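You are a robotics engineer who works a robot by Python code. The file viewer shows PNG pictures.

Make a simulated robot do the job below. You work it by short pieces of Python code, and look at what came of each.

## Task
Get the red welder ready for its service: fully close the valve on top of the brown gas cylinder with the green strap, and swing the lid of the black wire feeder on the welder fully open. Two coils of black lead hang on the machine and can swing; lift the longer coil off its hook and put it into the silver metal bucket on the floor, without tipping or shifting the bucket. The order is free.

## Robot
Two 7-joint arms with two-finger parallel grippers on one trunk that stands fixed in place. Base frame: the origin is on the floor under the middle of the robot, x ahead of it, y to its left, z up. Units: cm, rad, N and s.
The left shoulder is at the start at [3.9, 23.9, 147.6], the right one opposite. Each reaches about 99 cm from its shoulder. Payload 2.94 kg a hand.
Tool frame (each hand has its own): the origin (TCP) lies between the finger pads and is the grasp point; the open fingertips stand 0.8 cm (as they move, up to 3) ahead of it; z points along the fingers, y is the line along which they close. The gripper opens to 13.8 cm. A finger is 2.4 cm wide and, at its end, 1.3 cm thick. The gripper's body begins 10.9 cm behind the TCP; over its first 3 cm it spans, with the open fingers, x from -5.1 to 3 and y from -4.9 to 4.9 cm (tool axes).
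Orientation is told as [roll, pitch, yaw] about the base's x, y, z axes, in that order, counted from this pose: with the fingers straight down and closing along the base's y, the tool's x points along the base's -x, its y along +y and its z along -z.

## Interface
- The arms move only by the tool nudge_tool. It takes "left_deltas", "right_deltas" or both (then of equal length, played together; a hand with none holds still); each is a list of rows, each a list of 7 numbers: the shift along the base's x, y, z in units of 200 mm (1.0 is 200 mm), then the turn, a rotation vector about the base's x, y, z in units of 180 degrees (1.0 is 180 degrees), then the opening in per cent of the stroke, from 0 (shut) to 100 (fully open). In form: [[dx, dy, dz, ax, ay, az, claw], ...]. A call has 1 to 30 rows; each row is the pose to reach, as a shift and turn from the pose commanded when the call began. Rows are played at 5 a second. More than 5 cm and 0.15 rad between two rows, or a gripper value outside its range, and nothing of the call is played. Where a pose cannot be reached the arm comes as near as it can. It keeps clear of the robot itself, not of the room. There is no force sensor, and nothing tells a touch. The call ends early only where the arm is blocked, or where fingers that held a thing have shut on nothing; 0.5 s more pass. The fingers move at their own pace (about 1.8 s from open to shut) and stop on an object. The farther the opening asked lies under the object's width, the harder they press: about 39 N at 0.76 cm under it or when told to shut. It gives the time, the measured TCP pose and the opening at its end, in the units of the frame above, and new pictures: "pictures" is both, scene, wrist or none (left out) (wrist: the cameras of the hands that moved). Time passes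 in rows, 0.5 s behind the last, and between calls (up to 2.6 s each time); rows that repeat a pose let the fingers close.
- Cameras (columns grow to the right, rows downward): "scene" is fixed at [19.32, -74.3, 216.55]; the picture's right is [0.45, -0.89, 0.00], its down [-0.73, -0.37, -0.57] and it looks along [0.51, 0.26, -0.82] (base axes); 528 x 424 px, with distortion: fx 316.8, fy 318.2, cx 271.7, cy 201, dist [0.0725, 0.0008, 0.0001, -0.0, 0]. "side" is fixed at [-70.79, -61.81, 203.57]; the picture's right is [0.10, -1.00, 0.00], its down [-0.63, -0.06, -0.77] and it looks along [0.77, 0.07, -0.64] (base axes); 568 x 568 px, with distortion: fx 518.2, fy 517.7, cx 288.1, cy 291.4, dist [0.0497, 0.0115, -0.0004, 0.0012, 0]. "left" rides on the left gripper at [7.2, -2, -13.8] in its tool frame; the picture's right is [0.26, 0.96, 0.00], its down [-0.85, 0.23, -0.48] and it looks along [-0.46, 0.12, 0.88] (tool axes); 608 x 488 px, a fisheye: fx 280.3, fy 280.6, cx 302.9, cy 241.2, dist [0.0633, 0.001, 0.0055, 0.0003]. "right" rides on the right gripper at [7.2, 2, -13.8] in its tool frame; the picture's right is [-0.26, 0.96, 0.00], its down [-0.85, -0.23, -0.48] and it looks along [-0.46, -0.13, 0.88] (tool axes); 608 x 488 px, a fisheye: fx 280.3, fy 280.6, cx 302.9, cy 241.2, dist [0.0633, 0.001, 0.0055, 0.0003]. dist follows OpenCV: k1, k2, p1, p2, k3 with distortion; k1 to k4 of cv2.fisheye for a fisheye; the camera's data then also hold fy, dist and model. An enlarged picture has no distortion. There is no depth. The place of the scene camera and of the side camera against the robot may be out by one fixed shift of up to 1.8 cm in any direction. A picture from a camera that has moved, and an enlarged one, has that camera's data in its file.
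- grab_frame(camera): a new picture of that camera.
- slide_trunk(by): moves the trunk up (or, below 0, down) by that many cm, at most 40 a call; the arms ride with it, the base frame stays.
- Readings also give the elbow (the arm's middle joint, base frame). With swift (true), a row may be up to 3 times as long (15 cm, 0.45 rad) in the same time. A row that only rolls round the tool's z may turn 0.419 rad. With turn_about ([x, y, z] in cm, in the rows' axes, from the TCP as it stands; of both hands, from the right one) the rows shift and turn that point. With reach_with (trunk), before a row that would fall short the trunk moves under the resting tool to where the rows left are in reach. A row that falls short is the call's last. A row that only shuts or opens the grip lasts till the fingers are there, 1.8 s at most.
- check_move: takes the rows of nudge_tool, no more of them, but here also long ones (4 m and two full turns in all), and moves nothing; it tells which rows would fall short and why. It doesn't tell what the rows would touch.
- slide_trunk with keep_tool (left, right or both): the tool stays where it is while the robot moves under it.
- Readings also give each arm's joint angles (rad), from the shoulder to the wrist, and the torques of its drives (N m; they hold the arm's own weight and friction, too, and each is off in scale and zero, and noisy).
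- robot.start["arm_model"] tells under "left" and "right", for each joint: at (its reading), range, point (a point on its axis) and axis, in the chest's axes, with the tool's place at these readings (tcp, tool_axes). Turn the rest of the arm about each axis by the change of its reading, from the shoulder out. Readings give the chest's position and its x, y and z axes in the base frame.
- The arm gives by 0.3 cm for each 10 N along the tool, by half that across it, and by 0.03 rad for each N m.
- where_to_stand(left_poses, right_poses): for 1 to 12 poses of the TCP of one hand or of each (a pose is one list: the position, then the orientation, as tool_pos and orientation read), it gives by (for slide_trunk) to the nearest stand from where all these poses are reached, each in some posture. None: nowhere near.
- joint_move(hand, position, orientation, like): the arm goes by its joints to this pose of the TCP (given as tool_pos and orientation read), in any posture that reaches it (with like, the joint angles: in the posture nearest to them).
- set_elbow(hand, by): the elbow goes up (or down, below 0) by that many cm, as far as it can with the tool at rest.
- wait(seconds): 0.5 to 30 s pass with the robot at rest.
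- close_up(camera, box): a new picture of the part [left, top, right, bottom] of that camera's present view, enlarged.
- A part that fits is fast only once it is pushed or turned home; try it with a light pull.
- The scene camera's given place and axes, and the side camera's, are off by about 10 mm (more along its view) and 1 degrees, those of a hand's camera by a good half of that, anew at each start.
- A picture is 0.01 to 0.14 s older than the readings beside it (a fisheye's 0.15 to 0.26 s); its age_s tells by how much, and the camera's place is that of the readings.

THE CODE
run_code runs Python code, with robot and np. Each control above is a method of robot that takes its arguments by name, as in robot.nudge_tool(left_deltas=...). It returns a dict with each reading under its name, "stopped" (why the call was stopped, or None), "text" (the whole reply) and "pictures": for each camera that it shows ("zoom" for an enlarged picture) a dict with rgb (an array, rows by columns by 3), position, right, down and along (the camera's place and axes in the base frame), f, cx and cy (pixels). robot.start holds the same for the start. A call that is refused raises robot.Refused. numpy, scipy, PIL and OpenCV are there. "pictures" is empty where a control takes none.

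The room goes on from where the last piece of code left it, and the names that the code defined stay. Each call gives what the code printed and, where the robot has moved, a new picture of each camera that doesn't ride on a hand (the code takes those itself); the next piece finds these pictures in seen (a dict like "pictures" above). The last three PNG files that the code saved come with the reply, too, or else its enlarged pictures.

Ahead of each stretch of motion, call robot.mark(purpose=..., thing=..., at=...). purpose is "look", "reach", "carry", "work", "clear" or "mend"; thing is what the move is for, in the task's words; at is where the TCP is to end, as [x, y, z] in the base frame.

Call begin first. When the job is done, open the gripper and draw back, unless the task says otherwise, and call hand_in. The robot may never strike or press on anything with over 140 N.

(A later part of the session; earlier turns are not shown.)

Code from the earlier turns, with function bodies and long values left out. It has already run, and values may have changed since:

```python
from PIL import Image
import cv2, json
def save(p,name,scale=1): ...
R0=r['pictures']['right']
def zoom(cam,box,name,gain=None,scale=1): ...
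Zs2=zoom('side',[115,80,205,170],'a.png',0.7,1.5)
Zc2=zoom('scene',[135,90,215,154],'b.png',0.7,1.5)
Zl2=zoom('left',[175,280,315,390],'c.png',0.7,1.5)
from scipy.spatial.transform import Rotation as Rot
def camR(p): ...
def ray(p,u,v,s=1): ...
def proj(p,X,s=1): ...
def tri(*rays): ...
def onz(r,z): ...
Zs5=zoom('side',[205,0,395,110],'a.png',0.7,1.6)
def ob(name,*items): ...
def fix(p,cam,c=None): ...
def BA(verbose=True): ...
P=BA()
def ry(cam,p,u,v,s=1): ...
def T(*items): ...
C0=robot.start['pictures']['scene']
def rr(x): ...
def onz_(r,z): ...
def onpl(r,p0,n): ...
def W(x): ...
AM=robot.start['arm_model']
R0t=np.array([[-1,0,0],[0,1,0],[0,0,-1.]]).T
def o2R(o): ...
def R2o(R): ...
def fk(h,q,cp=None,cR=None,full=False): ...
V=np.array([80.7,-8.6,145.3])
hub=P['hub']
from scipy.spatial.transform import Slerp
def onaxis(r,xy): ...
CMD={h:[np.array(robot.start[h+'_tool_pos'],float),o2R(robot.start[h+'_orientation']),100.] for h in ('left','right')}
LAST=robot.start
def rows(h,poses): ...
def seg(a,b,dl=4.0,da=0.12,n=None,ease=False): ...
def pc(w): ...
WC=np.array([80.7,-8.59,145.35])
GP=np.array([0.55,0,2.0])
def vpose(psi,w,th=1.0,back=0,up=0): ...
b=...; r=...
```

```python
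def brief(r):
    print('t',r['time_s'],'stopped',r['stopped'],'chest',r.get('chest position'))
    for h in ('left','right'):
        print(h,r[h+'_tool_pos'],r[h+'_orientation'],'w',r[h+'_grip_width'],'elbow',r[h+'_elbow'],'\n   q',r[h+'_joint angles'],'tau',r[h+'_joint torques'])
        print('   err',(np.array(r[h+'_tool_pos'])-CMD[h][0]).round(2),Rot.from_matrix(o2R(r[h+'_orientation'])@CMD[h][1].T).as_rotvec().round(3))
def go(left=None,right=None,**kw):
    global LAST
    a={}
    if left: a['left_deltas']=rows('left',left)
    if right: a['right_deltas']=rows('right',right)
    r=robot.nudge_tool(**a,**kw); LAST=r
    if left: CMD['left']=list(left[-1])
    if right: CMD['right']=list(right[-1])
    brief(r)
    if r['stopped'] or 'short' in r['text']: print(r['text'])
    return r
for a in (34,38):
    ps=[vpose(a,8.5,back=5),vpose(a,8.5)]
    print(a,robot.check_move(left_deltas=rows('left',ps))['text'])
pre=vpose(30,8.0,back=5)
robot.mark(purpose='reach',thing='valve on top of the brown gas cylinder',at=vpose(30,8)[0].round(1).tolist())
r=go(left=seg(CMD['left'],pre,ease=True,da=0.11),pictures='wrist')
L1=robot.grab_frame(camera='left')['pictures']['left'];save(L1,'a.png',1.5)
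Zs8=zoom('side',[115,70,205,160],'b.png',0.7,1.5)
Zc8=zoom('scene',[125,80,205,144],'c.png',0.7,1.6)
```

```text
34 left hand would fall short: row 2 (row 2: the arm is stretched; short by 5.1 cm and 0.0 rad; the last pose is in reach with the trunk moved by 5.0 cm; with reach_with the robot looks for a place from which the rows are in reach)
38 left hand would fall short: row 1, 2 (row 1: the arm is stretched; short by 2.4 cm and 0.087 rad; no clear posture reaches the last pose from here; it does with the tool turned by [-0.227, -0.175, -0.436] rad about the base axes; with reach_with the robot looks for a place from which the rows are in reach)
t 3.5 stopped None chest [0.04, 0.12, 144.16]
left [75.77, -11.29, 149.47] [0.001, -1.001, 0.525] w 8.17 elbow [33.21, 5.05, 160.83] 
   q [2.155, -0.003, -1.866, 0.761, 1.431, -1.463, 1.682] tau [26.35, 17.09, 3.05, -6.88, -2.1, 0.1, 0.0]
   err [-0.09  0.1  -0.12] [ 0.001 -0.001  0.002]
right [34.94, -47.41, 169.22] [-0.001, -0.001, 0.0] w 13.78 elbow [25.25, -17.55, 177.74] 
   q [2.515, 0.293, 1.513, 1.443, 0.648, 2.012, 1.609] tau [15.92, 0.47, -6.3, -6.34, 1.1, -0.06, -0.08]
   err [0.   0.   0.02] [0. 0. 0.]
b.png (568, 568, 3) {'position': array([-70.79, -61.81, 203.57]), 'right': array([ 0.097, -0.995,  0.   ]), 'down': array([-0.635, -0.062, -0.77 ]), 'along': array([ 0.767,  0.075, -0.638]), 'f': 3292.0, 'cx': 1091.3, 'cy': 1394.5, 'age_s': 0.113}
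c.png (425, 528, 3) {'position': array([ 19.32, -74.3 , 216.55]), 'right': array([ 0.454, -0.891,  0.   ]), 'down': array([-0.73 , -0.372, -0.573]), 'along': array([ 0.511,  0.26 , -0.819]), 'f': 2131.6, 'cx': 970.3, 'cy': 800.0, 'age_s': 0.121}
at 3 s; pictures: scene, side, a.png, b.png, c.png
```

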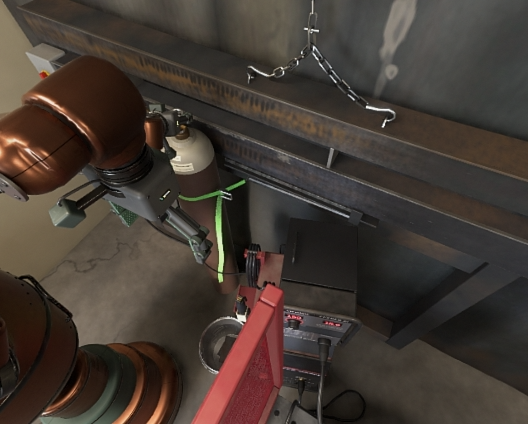

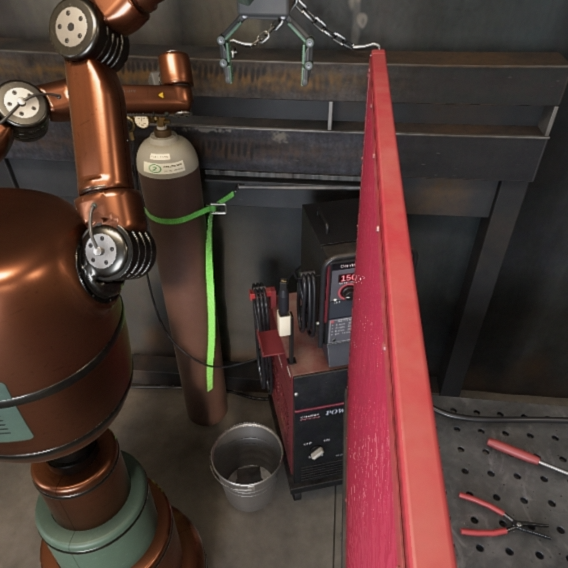

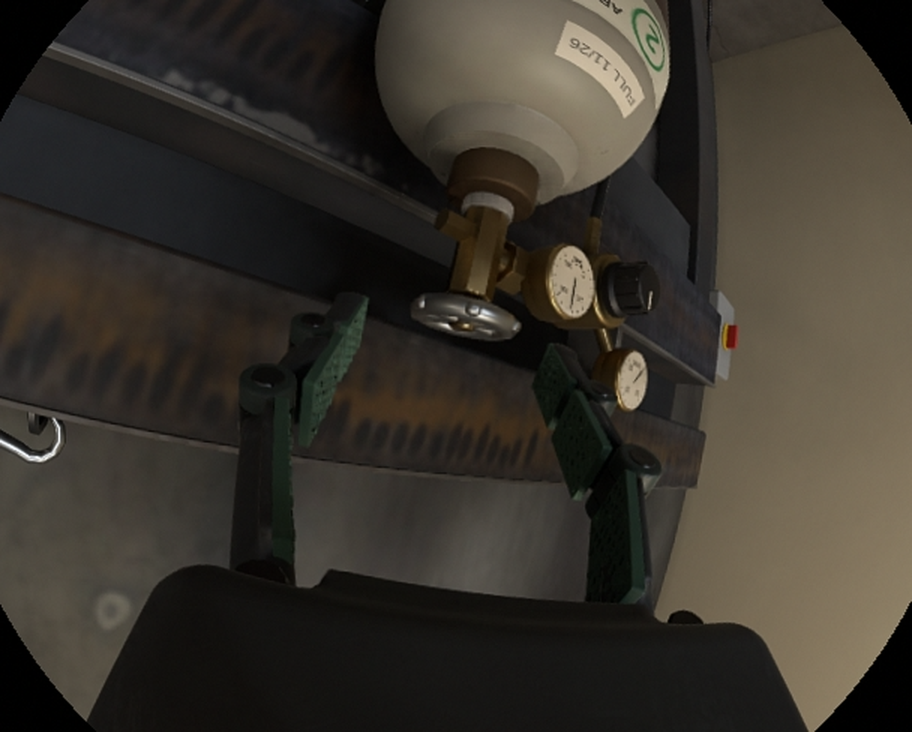

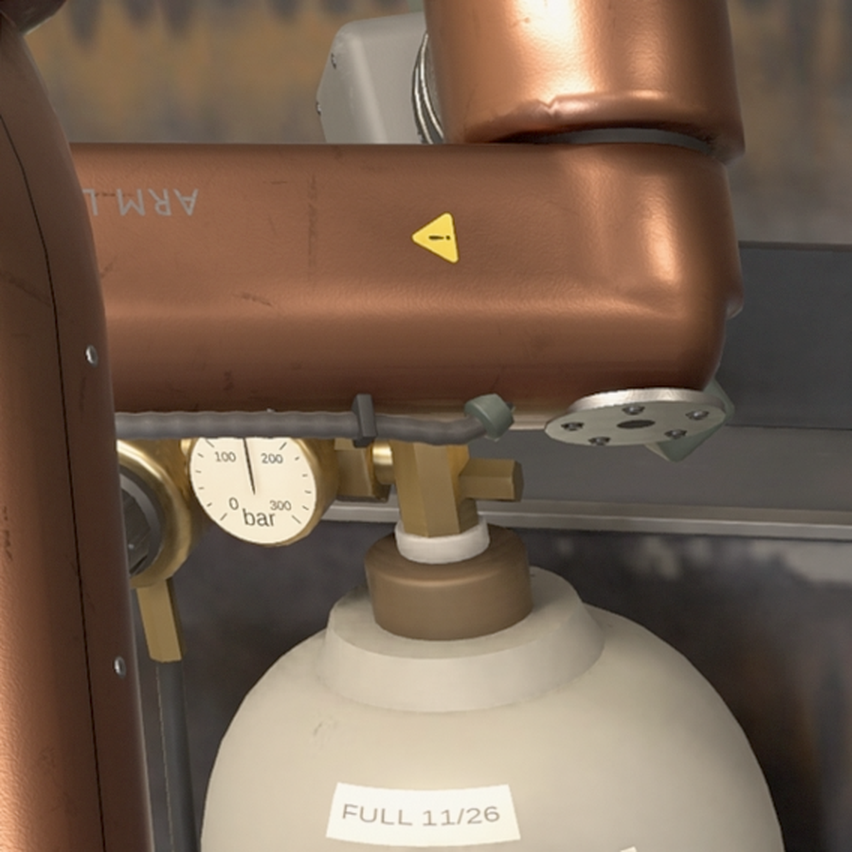

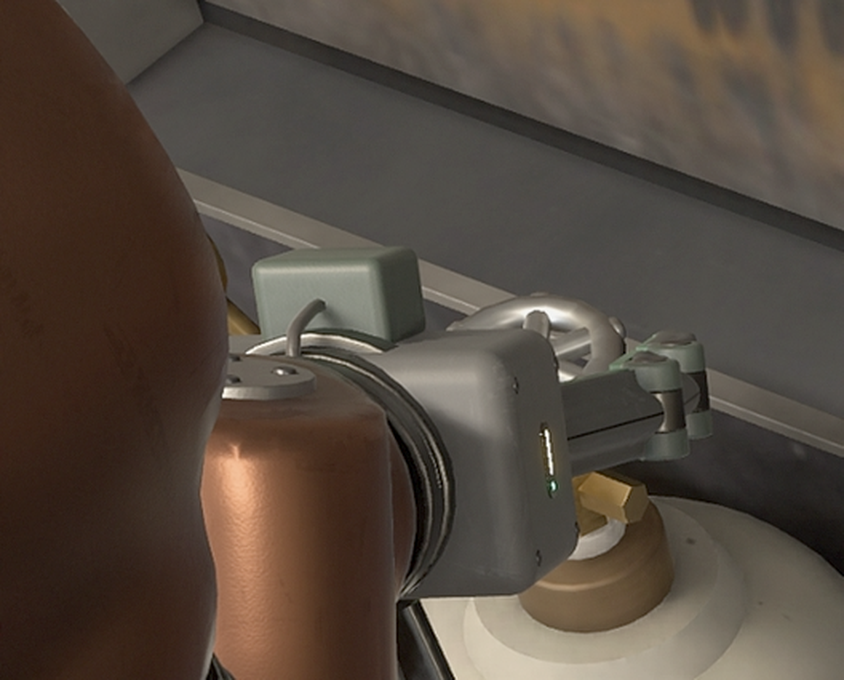

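```python
from PIL import ImageDraw
def overlay(p,cam,pts,name,gain=0.6,s=1.5,cols=None):
    a=(255*(p['rgb']/255.)**gain).astype(np.uint8); im=Image.fromarray(a); im=im.resize((int(im.width*s),int(im.height*s)),Image.LANCZOS)
    d=ImageDraw.Draw(im)
    for i,(u,v) in enumerate(proj(fix(p,cam),pts,s)):
        d.ellipse([u-2.5,v-2.5,u+2.5,v+2.5],fill=cols[i] if cols else 'red')
    im.save(name)
def toolpts(h,pts,r=None):
    r=r or LAST; return np.array(r[h+'_tool_pos'])+np.array(pts)@o2R(r[h+'_orientation']).T
Zl8=zoom('left',[195,110,445,330],'a.png',0.55,1.6)
ring=[WC+3.0*np.array([np.cos(a),np.sin(a),0]) for a in np.radians(np.arange(0,360,30))]
tips=toolpts('left',[[x,y,2.65] for x in (-1.2,1.2) for y in (-4.08,4.08)])
overlay(Zl8,'L',ring+[hub,P['gauge'],[75.52,1.58,140.96]]+list(tips),'b.png',0.55,1.6)
Zl9=zoom('left',[265,140,405,250],'c.png',0.6,1.5)
```

```text
a.png (608, 608, 3) {'position': array([ 63.12, -20.91, 150.8 ]), 'right': array([-0.605,  0.765, -0.22 ]), 'down': array([-0.066,  0.228,  0.972]), 'along': array([ 0.794,  0.602, -0.087]), 'f': 601.9, 'cx': 257.1, 'cy': 359.9, 'age_s': 0.248}
c.png (608, 608, 3) {'position': array([ 63.12, -20.91, 150.8 ]), 'right': array([-0.605,  0.765, -0.22 ]), 'down': array([-0.066,  0.228,  0.972]), 'along': array([ 0.794,  0.602, -0.087]), 'f': 1140.7, 'cx': 160.4, 'cy': 506.7, 'age_s': 0.248}
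at 3 s; pictures: a.png, b.png, c.png
```

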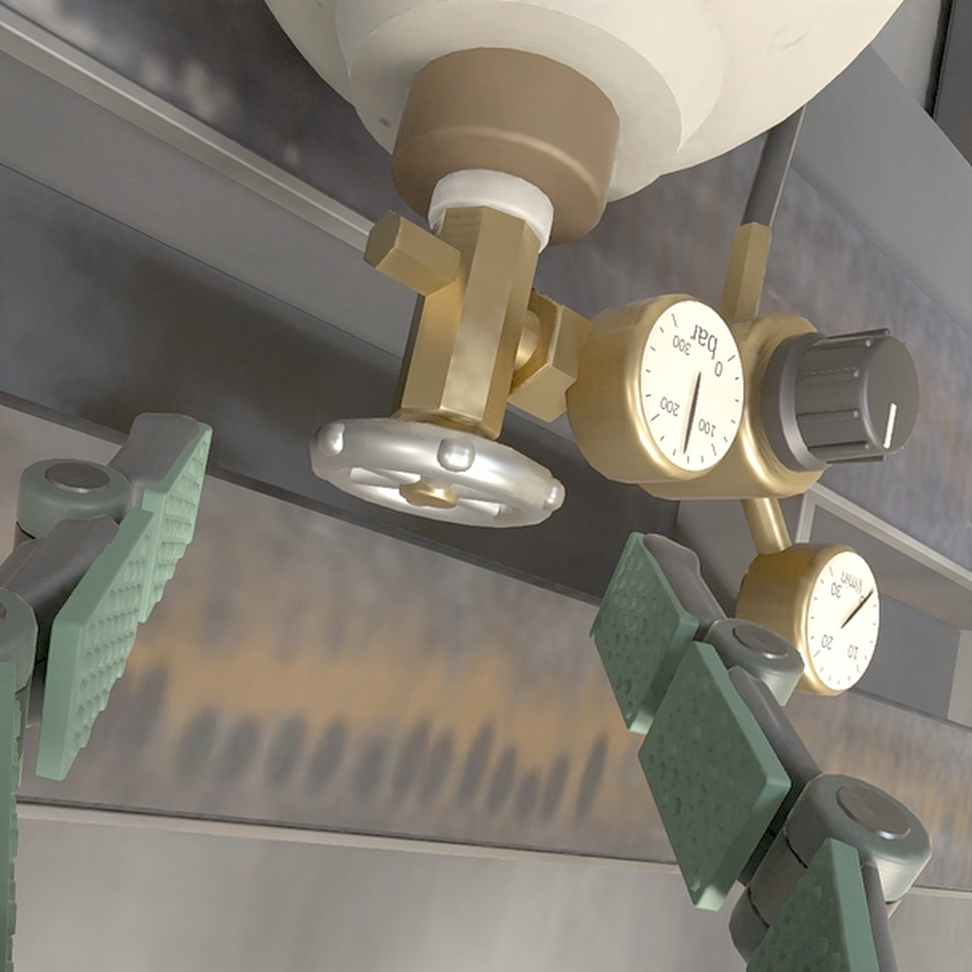

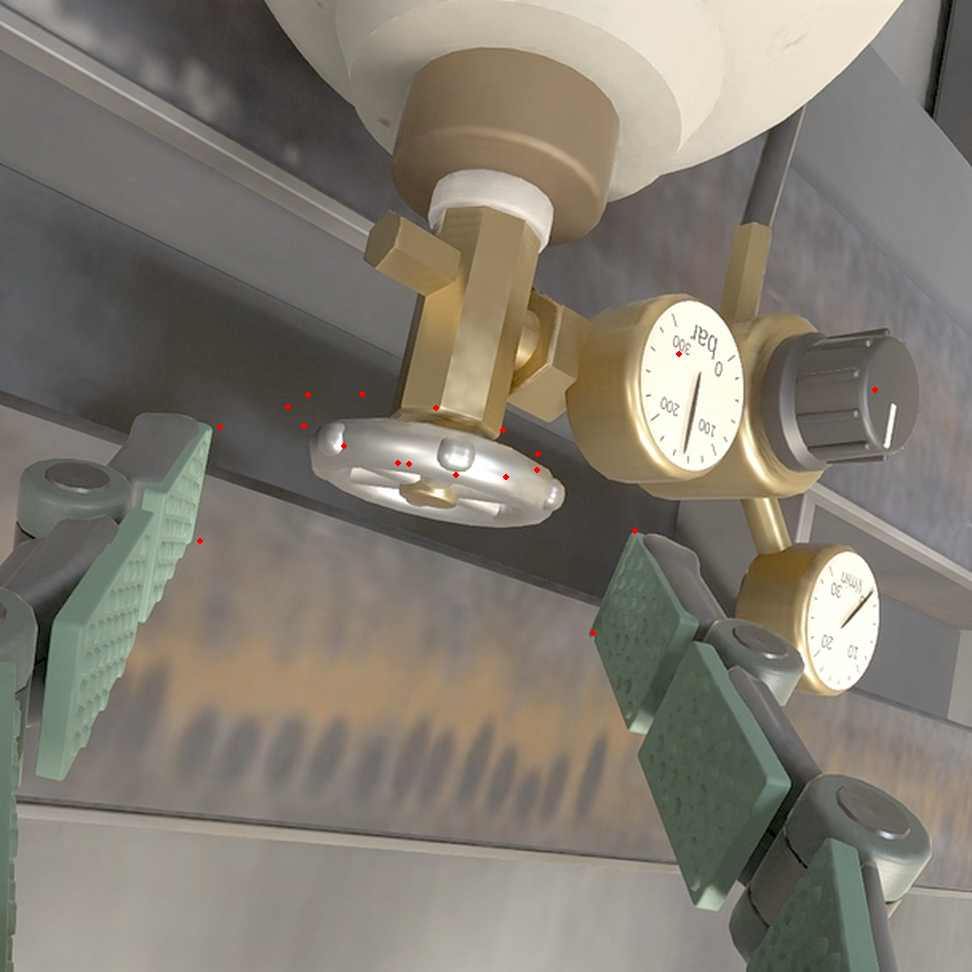

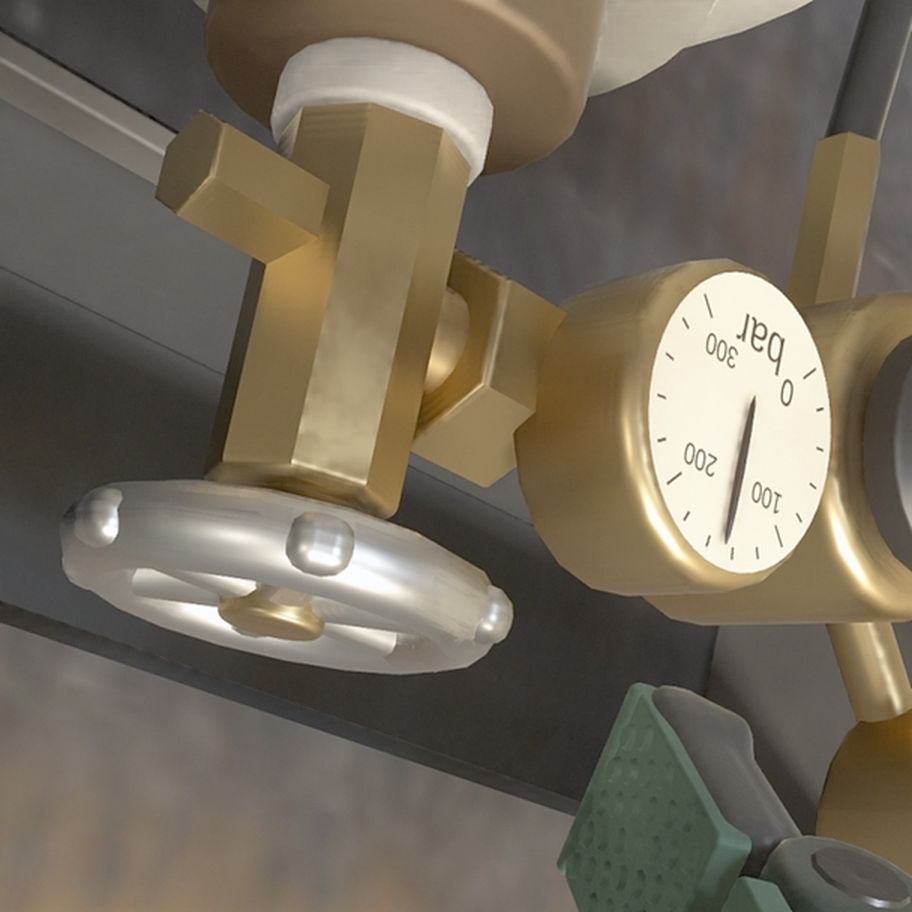

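```python
ob('hub',('L',Zl9,269,620,1.5)); ob('gauge',('L',Zl9,742,422,1.5))
ob('knob',('C',Zc2,101,342,1.5),('L',Zl2,698,302,1.5),('L',Zl8,890,426,1.6))
ob('g2',('L',Zl2,797,514,1.5),('L',Zl8,843,620,1.6))
ob('b150',('S',Zs2,343,270,1.5),('L',Zl2,335,435,1.5),('C',Zc2,319,270,1.5),('L',Zl9,487,614,1.5))
ob('b210',('S',Zs2,432,272,1.5),('L',Zl2,218,418,1.5),('C',Zc2,389,298,1.5),('L',Zl9,320,542,1.5))
ob('b270',('S',Zs2,497,244,1.5),('L',Zl2,161,474,1.5),('C',Zc2,470,268,1.5),('L',Zl9,105,516,1.5))
ob('stT',('S',Zs5,602,477,1.6),('R',R0,466,594,1.5))
P=BA()
```

```text
S [0.003 0.873 0.02  0.001 0.002 0.   ]
C [ 0.909  0.054  0.407  0.004 -0.002 -0.009]
L [-0.237 -0.172 -0.818  0.013  0.008  0.002]
R [ 0.163 -0.082  1.532 -0.012  0.008 -0.004]
b150 [ 77.54  -6.96 146.2 ] [('S', 0.1), ('L', 0.7), ('C', 0.4), ('L', 0.3)]
b210 [ 77.5   -9.83 146.22] [('S', 0.0), ('L', 1.1), ('C', 0.3), ('L', 0.5)]
b270 [ 80.03 -11.12 146.18] [('S', 0.3), ('L', 0.3), ('C', 0.4), ('L', 0.2)]
cart [ 35.24 -52.75  14.7 ] [('S', 0.1), ('L', 0.1), ('R', 0.2)]
g2 [ 77.01   5.16 146.42] [('L', 0.3), ('L', 0.2)]
gauge [ 76.98  -3.58 142.51] [('S', 0.1), ('C', 0.2), ('L', 0.0), ('L', 0.1)]
hub [ 80.01  -8.36 146.66] [('S', 0.2), ('C', 0.3), ('L', 0.1), ('L', 0.1)]
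knob [ 74.78   1.63 141.88] [('C', 0.2), ('L', 0.7), ('L', 0.4)]
lf1 [ 49.85   6.12 160.31] [('L', 0.4)]
lf2 [ 52.34   6.13 160.25] [('L', 0.5)]
lf3 [ 49.82  -7.99 160.27] [('L', 0.3)]
lf4 [ 52.39  -7.98 160.24] [('L', 0.3)]
lidBL [ 80.02 -52.21 114.97] [('S', 0.3), ('L', 0.6), ('R', 0.5), ('C', 0.4)]
lidBR [ 87.68 -75.72 114.84] [('R', 0.9), ('C', 0.7), ('L', 1.7)]
lidFL [ 57.07 -59.5  115.04] [('S', 0.1), ('L', 0.4), ('R', 0.7), ('C', 0.6)]
lidFR [ 64.85 -83.2  114.69] [('R', 0.3), ('C', 0.1), ('L', 0.3)]
pl1 [ 49.76 -28.21   1.26] [('S', 0.0), ('L', 0.1), ('R', 0.1)]
pl2 [ 52.27 -37.73   1.3 ] [('S', 0.0), ('L', 0.1), ('R', 0.1)]
pl3 [ 37.85 -41.5    1.89] [('L', 0.1), ('R', 0.1)]
pl4 [ 35.29 -31.92   1.56] [('L', 0.4), ('R', 0.4)]
rf1 [ 33.73 -40.42 168.46] [('C', 0.3), ('S', 0.0), ('R', 0.3)]
rf2 [ 36.26 -40.35 168.47] [('C', 0.6), ('R', 0.4)]
rf3 [ 33.7  -54.37 168.44] [('S', 0.2), ('R', 0.2)]
rf4 [ 36.08 -54.4  168.34] [('R', 0.5)]
screw [ 38.7  -54.09  67.83] [('S', 0.5), ('L', 0.5), ('R', 0.5)]
shF [ 60.53 -38.27  75.24] [('S', 0.6), ('L', 0.9), ('R', 0.5), ('C', 0.2)]
shN [ 49.39 -41.7   74.78] [('S', 0.5), ('L', 0.3), ('R', 0.8), ('C', 0.4)]
stT [ 89.65 -59.56 145.75] [('S', 0.1), ('R', 0.0)]
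tieA [ 74.14 -37.28  83.03] [('S', 0.0), ('L', 1.0), ('R', 0.4), ('C', 0.8)]
tieB [ 54.99 -55.77 105.83] [('S', 0.8), ('L', 0.6), ('R', 0.5)]
at 3 s; pictures: none, as the robot has not moved
```

```python
hub=P['hub']; WC=np.array([80.03,-8.36,146.15])
g=vpose(30,7.8)
print(robot.check_move(left_deltas=rows('left',[g]))['text'])
r=go(left=seg(CMD['left'],g,n=4,ease=True))
Zl10=zoom('left',[200,170,420,390],'a.png',0.55,1.5)
ring=[WC+3.0*np.array([np.cos(a),np.sin(a),0]) for a in np.radians(np.arange(0,360,30))]
overlay(Zl10,'L',ring+[hub,P['gauge']],'a.png',0.55,1.5)
Zc9=zoom('scene',[140,85,210,141],'b.png',0.7,1.6)
print((WC-LAST['left_tool_pos'])@o2R(LAST['left_orientation']))
```

```text
every row is in reach
t 5.2 stopped None chest [0.21, -0.09, 144.07]
left [78.73, -8.86, 147.57] [0.003, -1.001, 0.522] w 7.88 elbow [34.82, 5.67, 159.13] 
   q [2.091, 0.007, -1.885, 0.712, 1.395, -1.41, 1.648] tau [28.14, 16.24, 3.2, -6.93, -2.03, -0.02, -0.03]
   err [-0.1   0.19 -0.12] [ 0.002 -0.     0.001]
right [34.96, -47.44, 169.2] [-0.001, -0.001, 0.0] w 13.78 elbow [25.25, -17.55, 177.74] 
   q [2.515, 0.293, 1.513, 1.443, 0.648, 2.012, 1.609] tau [16.02, 0.07, -6.59, -5.97, 1.09, 0.03, -0.06]
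   err [ 0.02 -0.03  0.  ] [0. 0. 0.]
a.png (608, 608, 3) {'position': array([ 66.24, -18.54, 149.16]), 'right': array([-0.606,  0.765, -0.22 ]), 'down': array([-0.066,  0.227,  0.972]), 'along': array([ 0.793,  0.603, -0.087]), 'f': 682.2, 'cx': 282.3, 'cy': 189.8, 'age_s': 0.241}
b.png (425, 528, 3) {'position': array([ 19.32, -74.3 , 216.55]), 'right': array([ 0.454, -0.891,  0.   ]), 'down': array([-0.73 , -0.372, -0.573]), 'along': array([ 0.511,  0.26 , -0.819]), 'f': 2430.0, 'cx': 995.4, 'cy': 876.0, 'age_s': 0.115}
[ 0.453 -0.221  1.924]
at 5 s; pictures: scene, side, a.png, b.png
```

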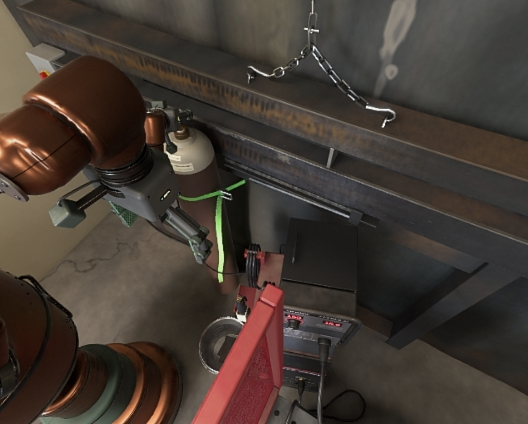

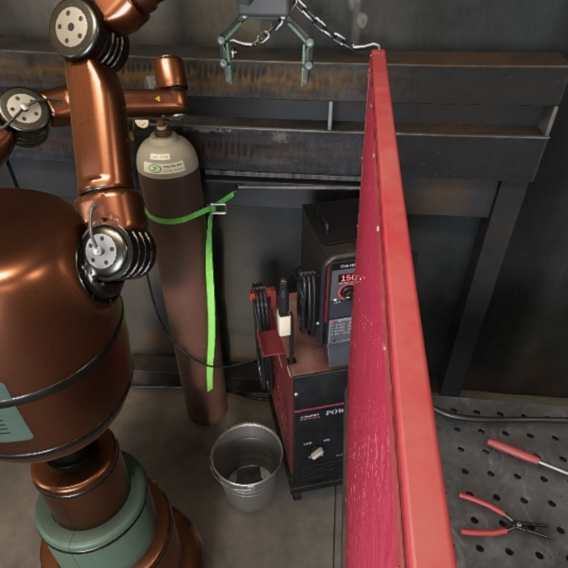

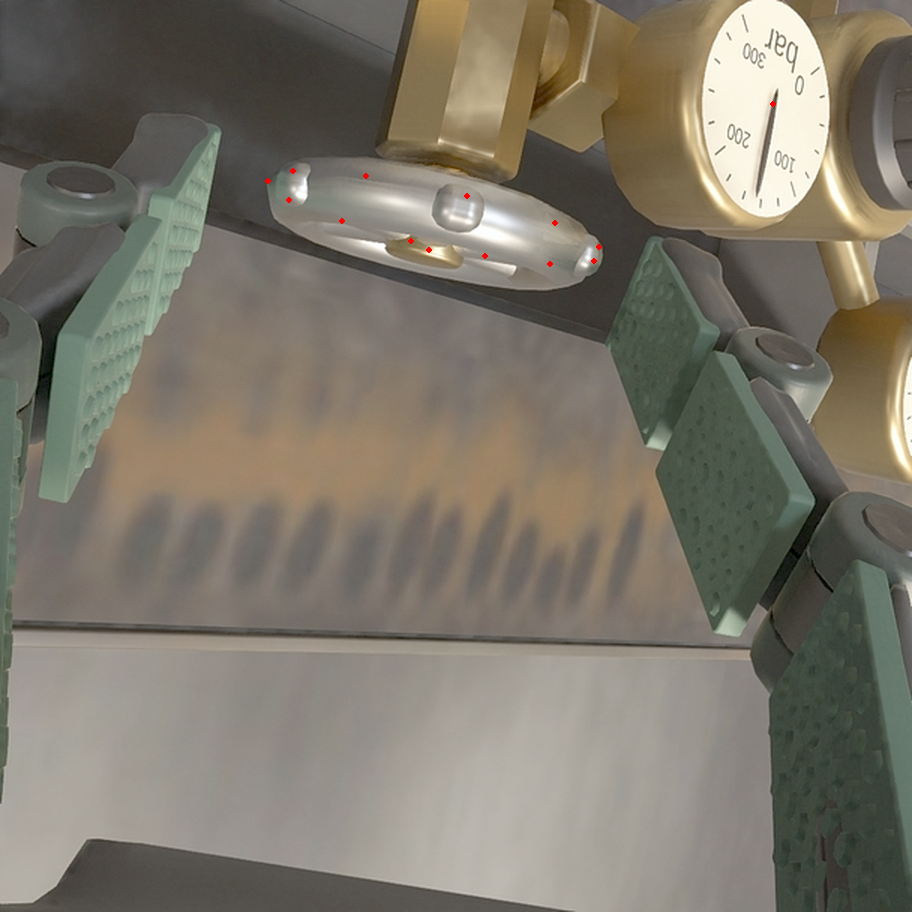

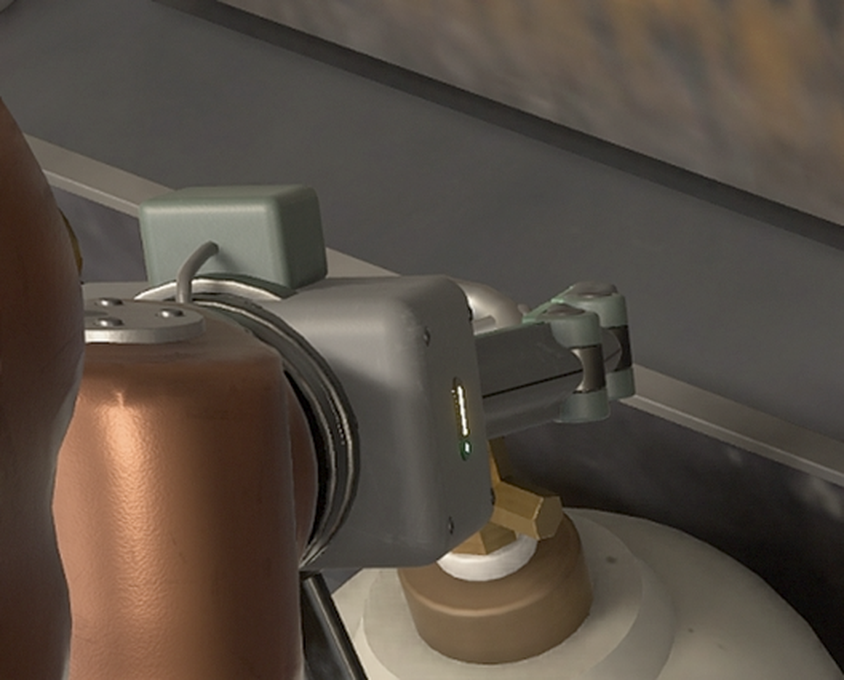

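```python
ob('hub',('L',Zl10,424,256,1.5)); ob('gauge',('L',Zl10,768,106,1.5)); ob('b210',('L',Zl10,459,208,1.5))
P=BA(False)
for k in ('hub','gauge','b150','b210','b270'): print(k,P[k],(P[k]-LAST['left_tool_pos'])@o2R(LAST['left_orientation']))
Rt=o2R(LAST['left_orientation']);pt=np.array(LAST['left_tool_pos'])
for uv,y in (((220,128),-4.04),((650,237),4.04),((608,348),4.04),((199,250),-4.04)):
    X=onpl(ry('L',Zl10,*uv,1.5),pt+Rt[:,1]*y,Rt[:,1]); print(X,(X-pt)@Rt)
# gauge top silhouette
for uv in ((665,222),(755,230)):
    print(onpl(ry('L',Zl10,*uv,1.5),P['gauge'],np.array([0,1.,0])))
print('wheel mid',onaxis(ry('L',Zl10,436,223,1.5),P['hub'][:2]))
```

```text
S [-0.045  1.182  0.211  0.004  0.003 -0.003]
C [ 0.694  0.147  0.369  0.006  0.002 -0.012]
L [-0.192 -0.234 -0.675  0.009  0.004  0.   ]
R [ 0.19  -0.162  1.564 -0.018  0.007 -0.005]
hub [ 80.053  -8.411 146.769] [-0.064 -0.275  1.585]
gauge [ 77.092  -3.636 142.589] [3.554 5.334 3.701]
b150 [ 77.599  -6.986 146.239] [1.146 2.186 0.686]
b210 [ 77.54   -9.871 146.326] [ 1.876 -0.281 -0.623]
b270 [ 80.08  -11.117 146.226] [ 1.107 -2.632  0.755]
[ 80.337 -12.595 145.855] [ 1.697 -4.04   0.518]
[ 78.849  -4.119 145.273] [0.603 4.04  3.329]
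[ 79.833  -3.554 147.459] [-1.85   4.04   3.104]
[ 81.645 -11.841 147.64 ] [-0.62  -4.04   0.826]
[ 78.97   -3.636 144.839]
[ 76.891  -3.636 144.968]
wheel mid [ 80.016  -8.363 146.187]
at 5 s; pictures: none, as the robot has not moved
```

```python
WC=np.array([80.06,-8.42,146.05])
r=go(left=[vpose(30,6.6),vpose(30,5.0),vpose(30,5.0)])
Zl11=zoom('left',[200,170,420,390],'a.png',0.55,1.5)
```

```text
t 6.7 stopped None chest [0.17, -0.06, 144.08]
left [78.65, -8.99, 147.64] [0.004, -1.001, 0.521] w 5.76 elbow [34.77, 5.82, 158.83] 
   q [2.089, 0.002, -1.883, 0.707, 1.393, -1.41, 1.646] tau [27.7, 15.6, 3.32, -6.78, -2.07, 0.53, 0.0]
   err [-0.21  0.12  0.05] [0.002 0.    0.001]
right [34.92, -47.41, 169.22] [-0.001, -0.001, 0.0] w 13.78 elbow [25.25, -17.55, 177.74] 
   q [2.515, 0.293, 1.513, 1.443, 0.648, 2.012, 1.609] tau [15.71, -0.36, -6.49, -6.06, 1.13, -0.01, -0.07]
   err [-0.02  0.    0.02] [0. 0. 0.]
a.png (608, 608, 3) {'position': array([ 66.08, -18.7 , 149.  ]), 'right': array([-0.605,  0.766, -0.218]), 'down': array([-0.067,  0.224,  0.972]), 'along': array([ 0.794,  0.603, -0.085]), 'f': 682.2, 'cx': 282.3, 'cy': 189.8, 'age_s': 0.242}
at 7 s; pictures: scene, side, a.png
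```

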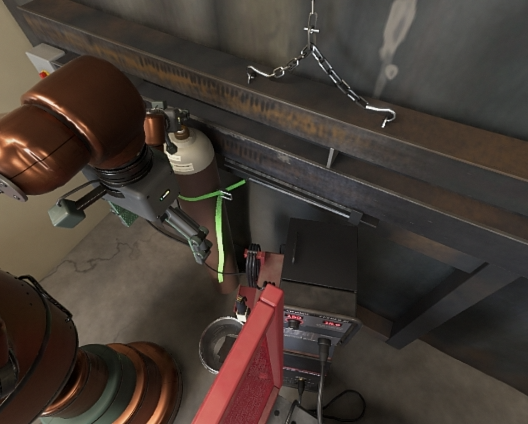

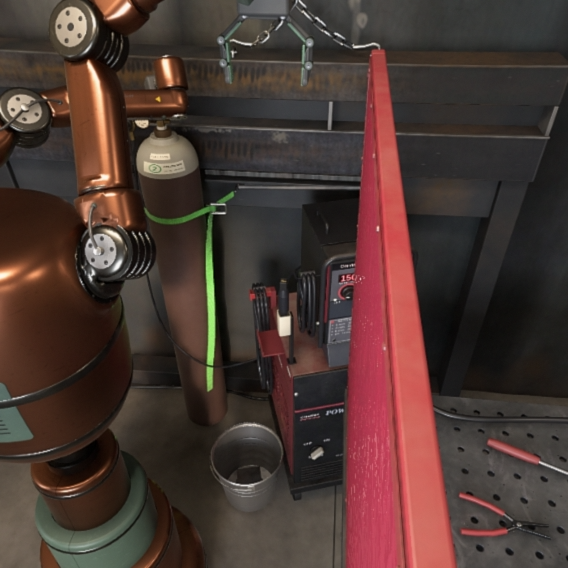

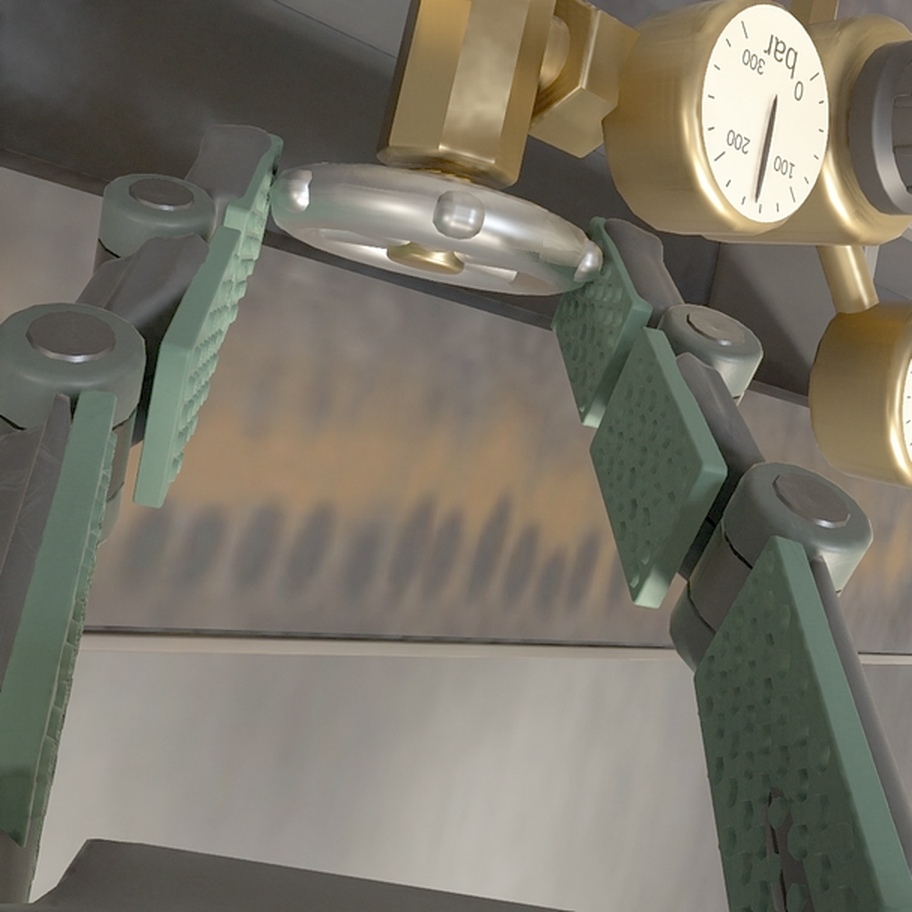

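```python
def ez_(n):
    t=np.arange(1,n+1)/n; return 0.4*t+0.6*(3*t*t-2*t**3)
def stroke(a,b,w,n=18,**k): return [vpose(a+(b-a)*t,w,**k) for t in ez_(n)]
ps=stroke(30,-60,5.0)
print(robot.check_move(left_deltas=rows('left',ps))['text'])
robot.mark(purpose='work',thing='valve on top of the brown gas cylinder',at=ps[-1][0].round(1).tolist())
r=go(left=ps)
Zl12=zoom('left',[200,170,420,390],'a.png',0.55,1.5)
Zc10=zoom('scene',[150,92,204,135],'b.png',0.7,1.6)
Zs10=zoom('side',[130,80,190,140],'c.png',0.7,1.4)
```

```text
every row is in reach
t 10.8 stopped None chest [0.2, 0.05, 144.21]
left [79.3, -6.79, 147.65] [0.001, -0.999, -1.052] w 5.52 elbow [39.31, 32.42, 157.81] 
   q [1.778, 0.682, -1.337, 1.18, 2.046, -0.719, -0.251] tau [30.08, 7.44, 10.54, -1.88, -0.7, 1.39, -0.1]
   err [-0.07  0.43  0.06] [ 0.001  0.    -0.004]
right [34.9, -47.35, 169.14] [-0.003, -0.001, 0.0] w 13.78 elbow [25.19, -17.45, 177.8] 
   q [2.515, 0.293, 1.513, 1.443, 0.648, 2.012, 1.609] tau [15.93, -0.27, -6.54, -6.25, 1.06, -0.04, -0.08]
   err [-0.04  0.06 -0.06] [-0.002  0.    -0.   ]
a.png (608, 608, 3) {'position': array([ 69.54,   5.65, 149.  ]), 'right': array([ 0.765,  0.606, -0.219]), 'down': array([0.229, 0.062, 0.972]), 'along': array([ 0.602, -0.793, -0.091]), 'f': 682.2, 'cx': 282.3, 'cy': 189.8, 'age_s': 0.243}
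b.png (425, 528, 3) {'position': array([ 19.32, -74.3 , 216.55]), 'right': array([ 0.454, -0.891,  0.   ]), 'down': array([-0.73 , -0.372, -0.573]), 'along': array([ 0.511,  0.26 , -0.819]), 'f': 3148.4, 'cx': 1193.2, 'cy': 1067.7, 'age_s': 0.117}
c.png (568, 568, 3) {'position': array([-70.79, -61.81, 203.57]), 'right': array([ 0.097, -0.995,  0.   ]), 'down': array([-0.635, -0.062, -0.77 ]), 'along': array([ 0.767,  0.075, -0.638]), 'f': 4935.9, 'cx': 1494.1, 'cy': 1996.8, 'age_s': 0.108}
at 11 s; pictures: scene, side, a.png, b.png, c.png
```

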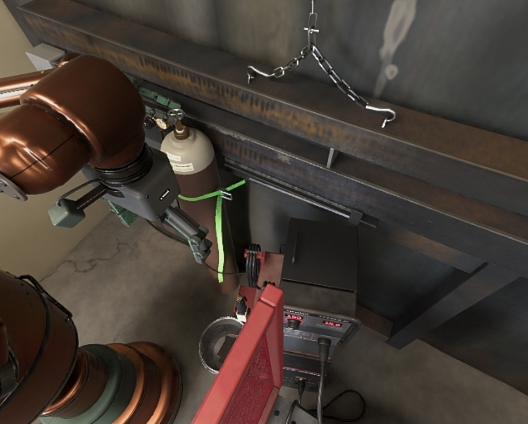

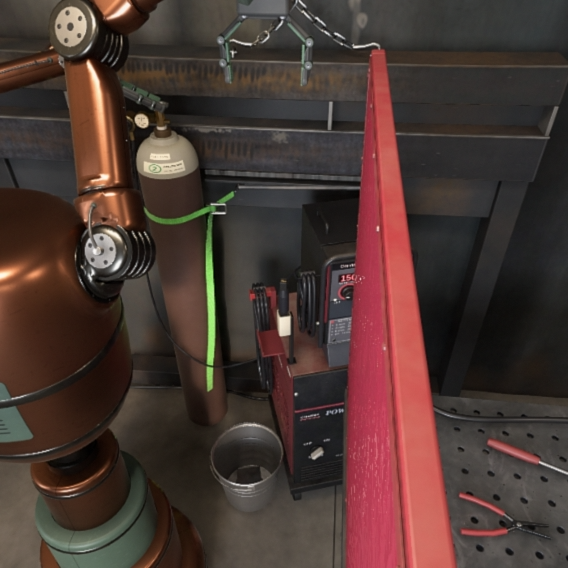

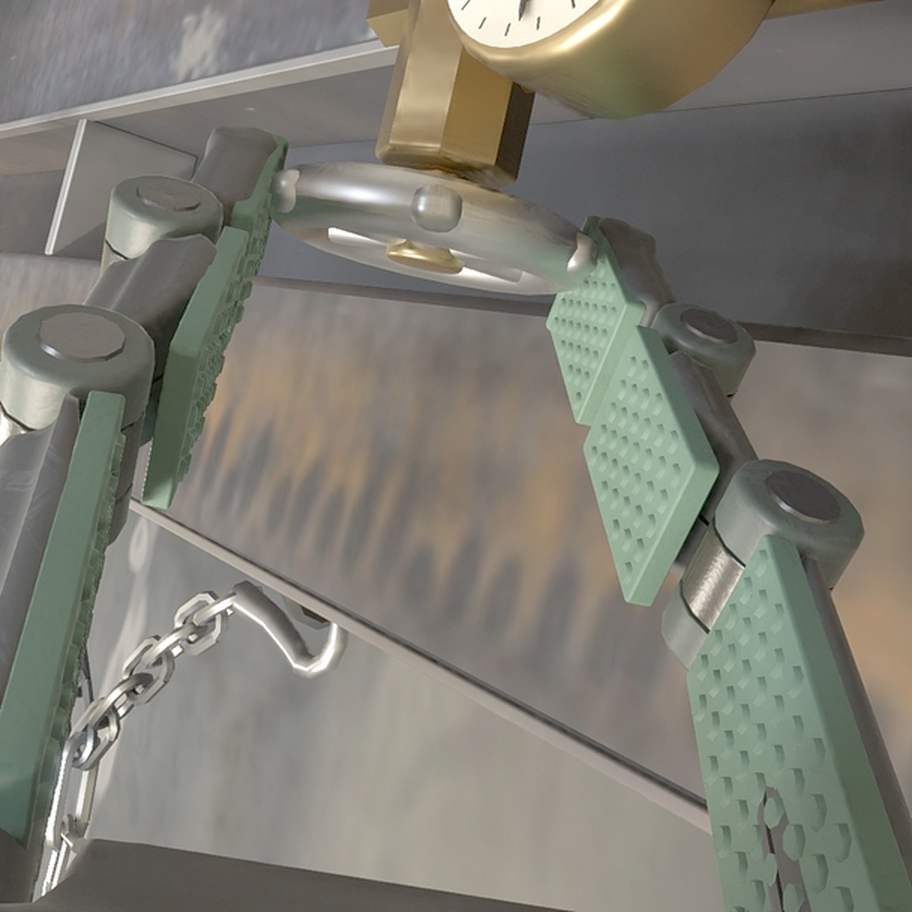

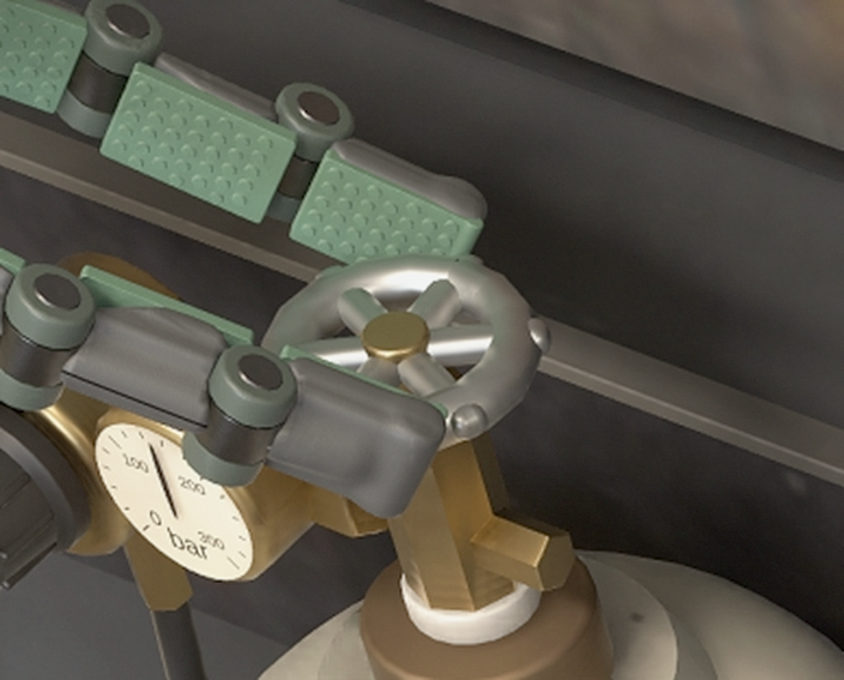

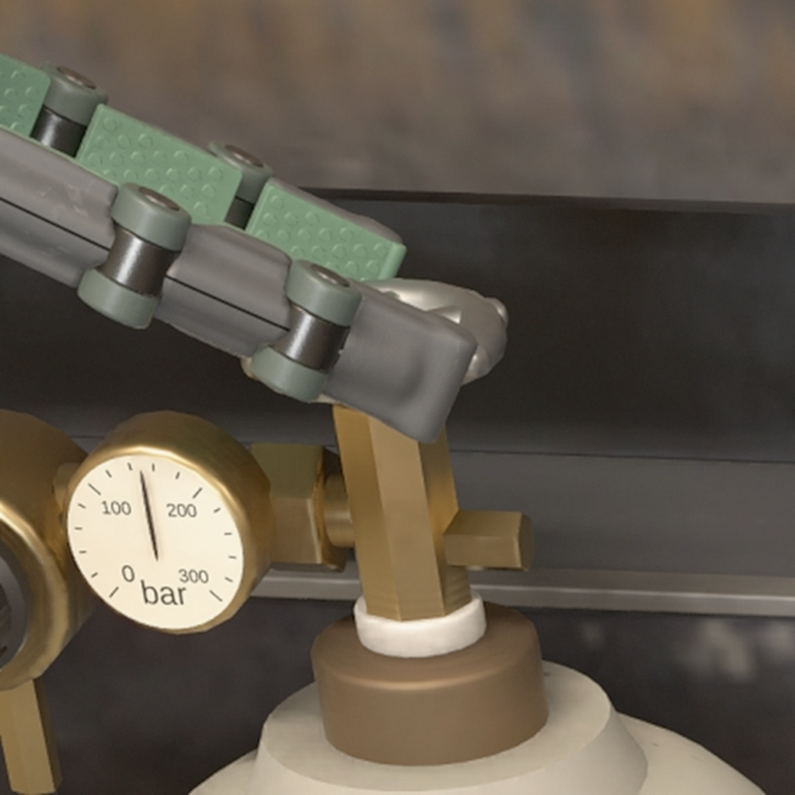

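```python
WC=np.array([80.02,-8.32,146.05])
def regrip(a=-60,b=30,w=5.0):
    ps=[vpose(a,7.5)]+stroke(a,b,7.5,n=14,up=0.15)
    ps[-1]=vpose(b,7.0); ps+=[vpose(b,w)]
    robot.mark(purpose='reach',thing='valve on top of the brown gas cylinder',at=ps[-1][0].round(1).tolist())
    return go(left=ps)
def turn(a=30,b=-60,w=5.0,n=16):
    ps=stroke(a,b,w,n=n)
    robot.mark(purpose='work',thing='valve on top of the brown gas cylinder',at=ps[-1][0].round(1).tolist())
    return go(left=ps)
r=regrip()
Za=zoom('left',[235,170,385,290],'a.png',0.55,1.2)
if not r['stopped'] and 5.3<r['left_grip_width']<6.7:
    r=turn()
    Zb=zoom('left',[235,170,385,290],'b.png',0.55,1.2)
    Zc11=zoom('scene',[150,92,204,135],'c.png',0.7,1.6)
```

```text
t 15.3 stopped None chest [0.2, -0.12, 144.36]
left [78.74, -9.03, 147.53] [-0.002, -0.997, 0.524] w 5.52 elbow [34.04, 5.33, 160.31] 
   q [2.135, -0.003, -1.998, 0.724, 1.52, -1.358, 1.662] tau [26.15, 16.5, 2.17, -7.22, -1.71, -0.22, 0.03]
   err [-0.08 -0.02 -0.06] [-0.002  0.002 -0.001]
right [35.0, -47.44, 169.17] [-0.001, -0.001, 0.0] w 13.78 elbow [25.38, -17.28, 178.08] 
   q [2.513, 0.291, 1.515, 1.449, 0.648, 2.009, 1.607] tau [16.21, -0.17, -6.52, -6.21, 1.09, -0.08, -0.07]
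   err [ 0.06 -0.03 -0.03] [0. 0. 0.]
a.png (608, 608, 3) {'position': array([ 66.03, -18.53, 149.09]), 'right': array([-0.605,  0.765, -0.22 ]), 'down': array([-0.061,  0.231,  0.971]), 'along': array([ 0.794,  0.601, -0.093]), 'f': 1094.0, 'cx': 274.0, 'cy': 350.2, 'age_s': 0.245}
t 19.0 stopped None chest [0.14, -0.06, 144.2]
left [79.2, -6.74, 147.66] [0.005, -0.998, -1.045] w 5.52 elbow [38.97, 32.51, 158.44] 
   q [1.81, 0.691, -1.395, 1.189, 2.093, -0.688, -0.255] tau [31.02, 7.75, 11.62, -2.03, -0.36, 1.38, 0.03]
   err [-0.13  0.38  0.07] [ 0.003 -0.001  0.006]
right [35.06, -47.28, 169.1] [-0.001, -0.001, 0.0] w 13.78 elbow [25.19, -17.64, 178.07] 
   q [2.515, 0.293, 1.513, 1.443, 0.648, 2.011, 1.609] tau [15.44, -0.64, -6.13, -6.0, 1.05, -0.08, -0.13]
   err [ 0.12  0.13 -0.1 ] [0. 0. 0.]
b.png (608, 608, 3) {'position': array([ 69.53,   5.5 , 149.02]), 'right': array([ 0.761,  0.611, -0.217]), 'down': array([0.227, 0.063, 0.972]), 'along': array([ 0.608, -0.789, -0.09 ]), 'f': 1094.0, 'cx': 274.0, 'cy': 350.2, 'age_s': 0.229}
c.png (425, 528, 3) {'position': array([ 19.32, -74.3 , 216.55]), 'right': array([ 0.454, -0.891,  0.   ]), 'down': array([-0.73 , -0.372, -0.573]), 'along': array([ 0.511,  0.26 , -0.819]), 'f': 3148.4, 'cx': 1193.2, 'cy': 1067.7, 'age_s': 0.103}
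at 19 s; pictures: scene, side, a.png, b.png, c.png
```

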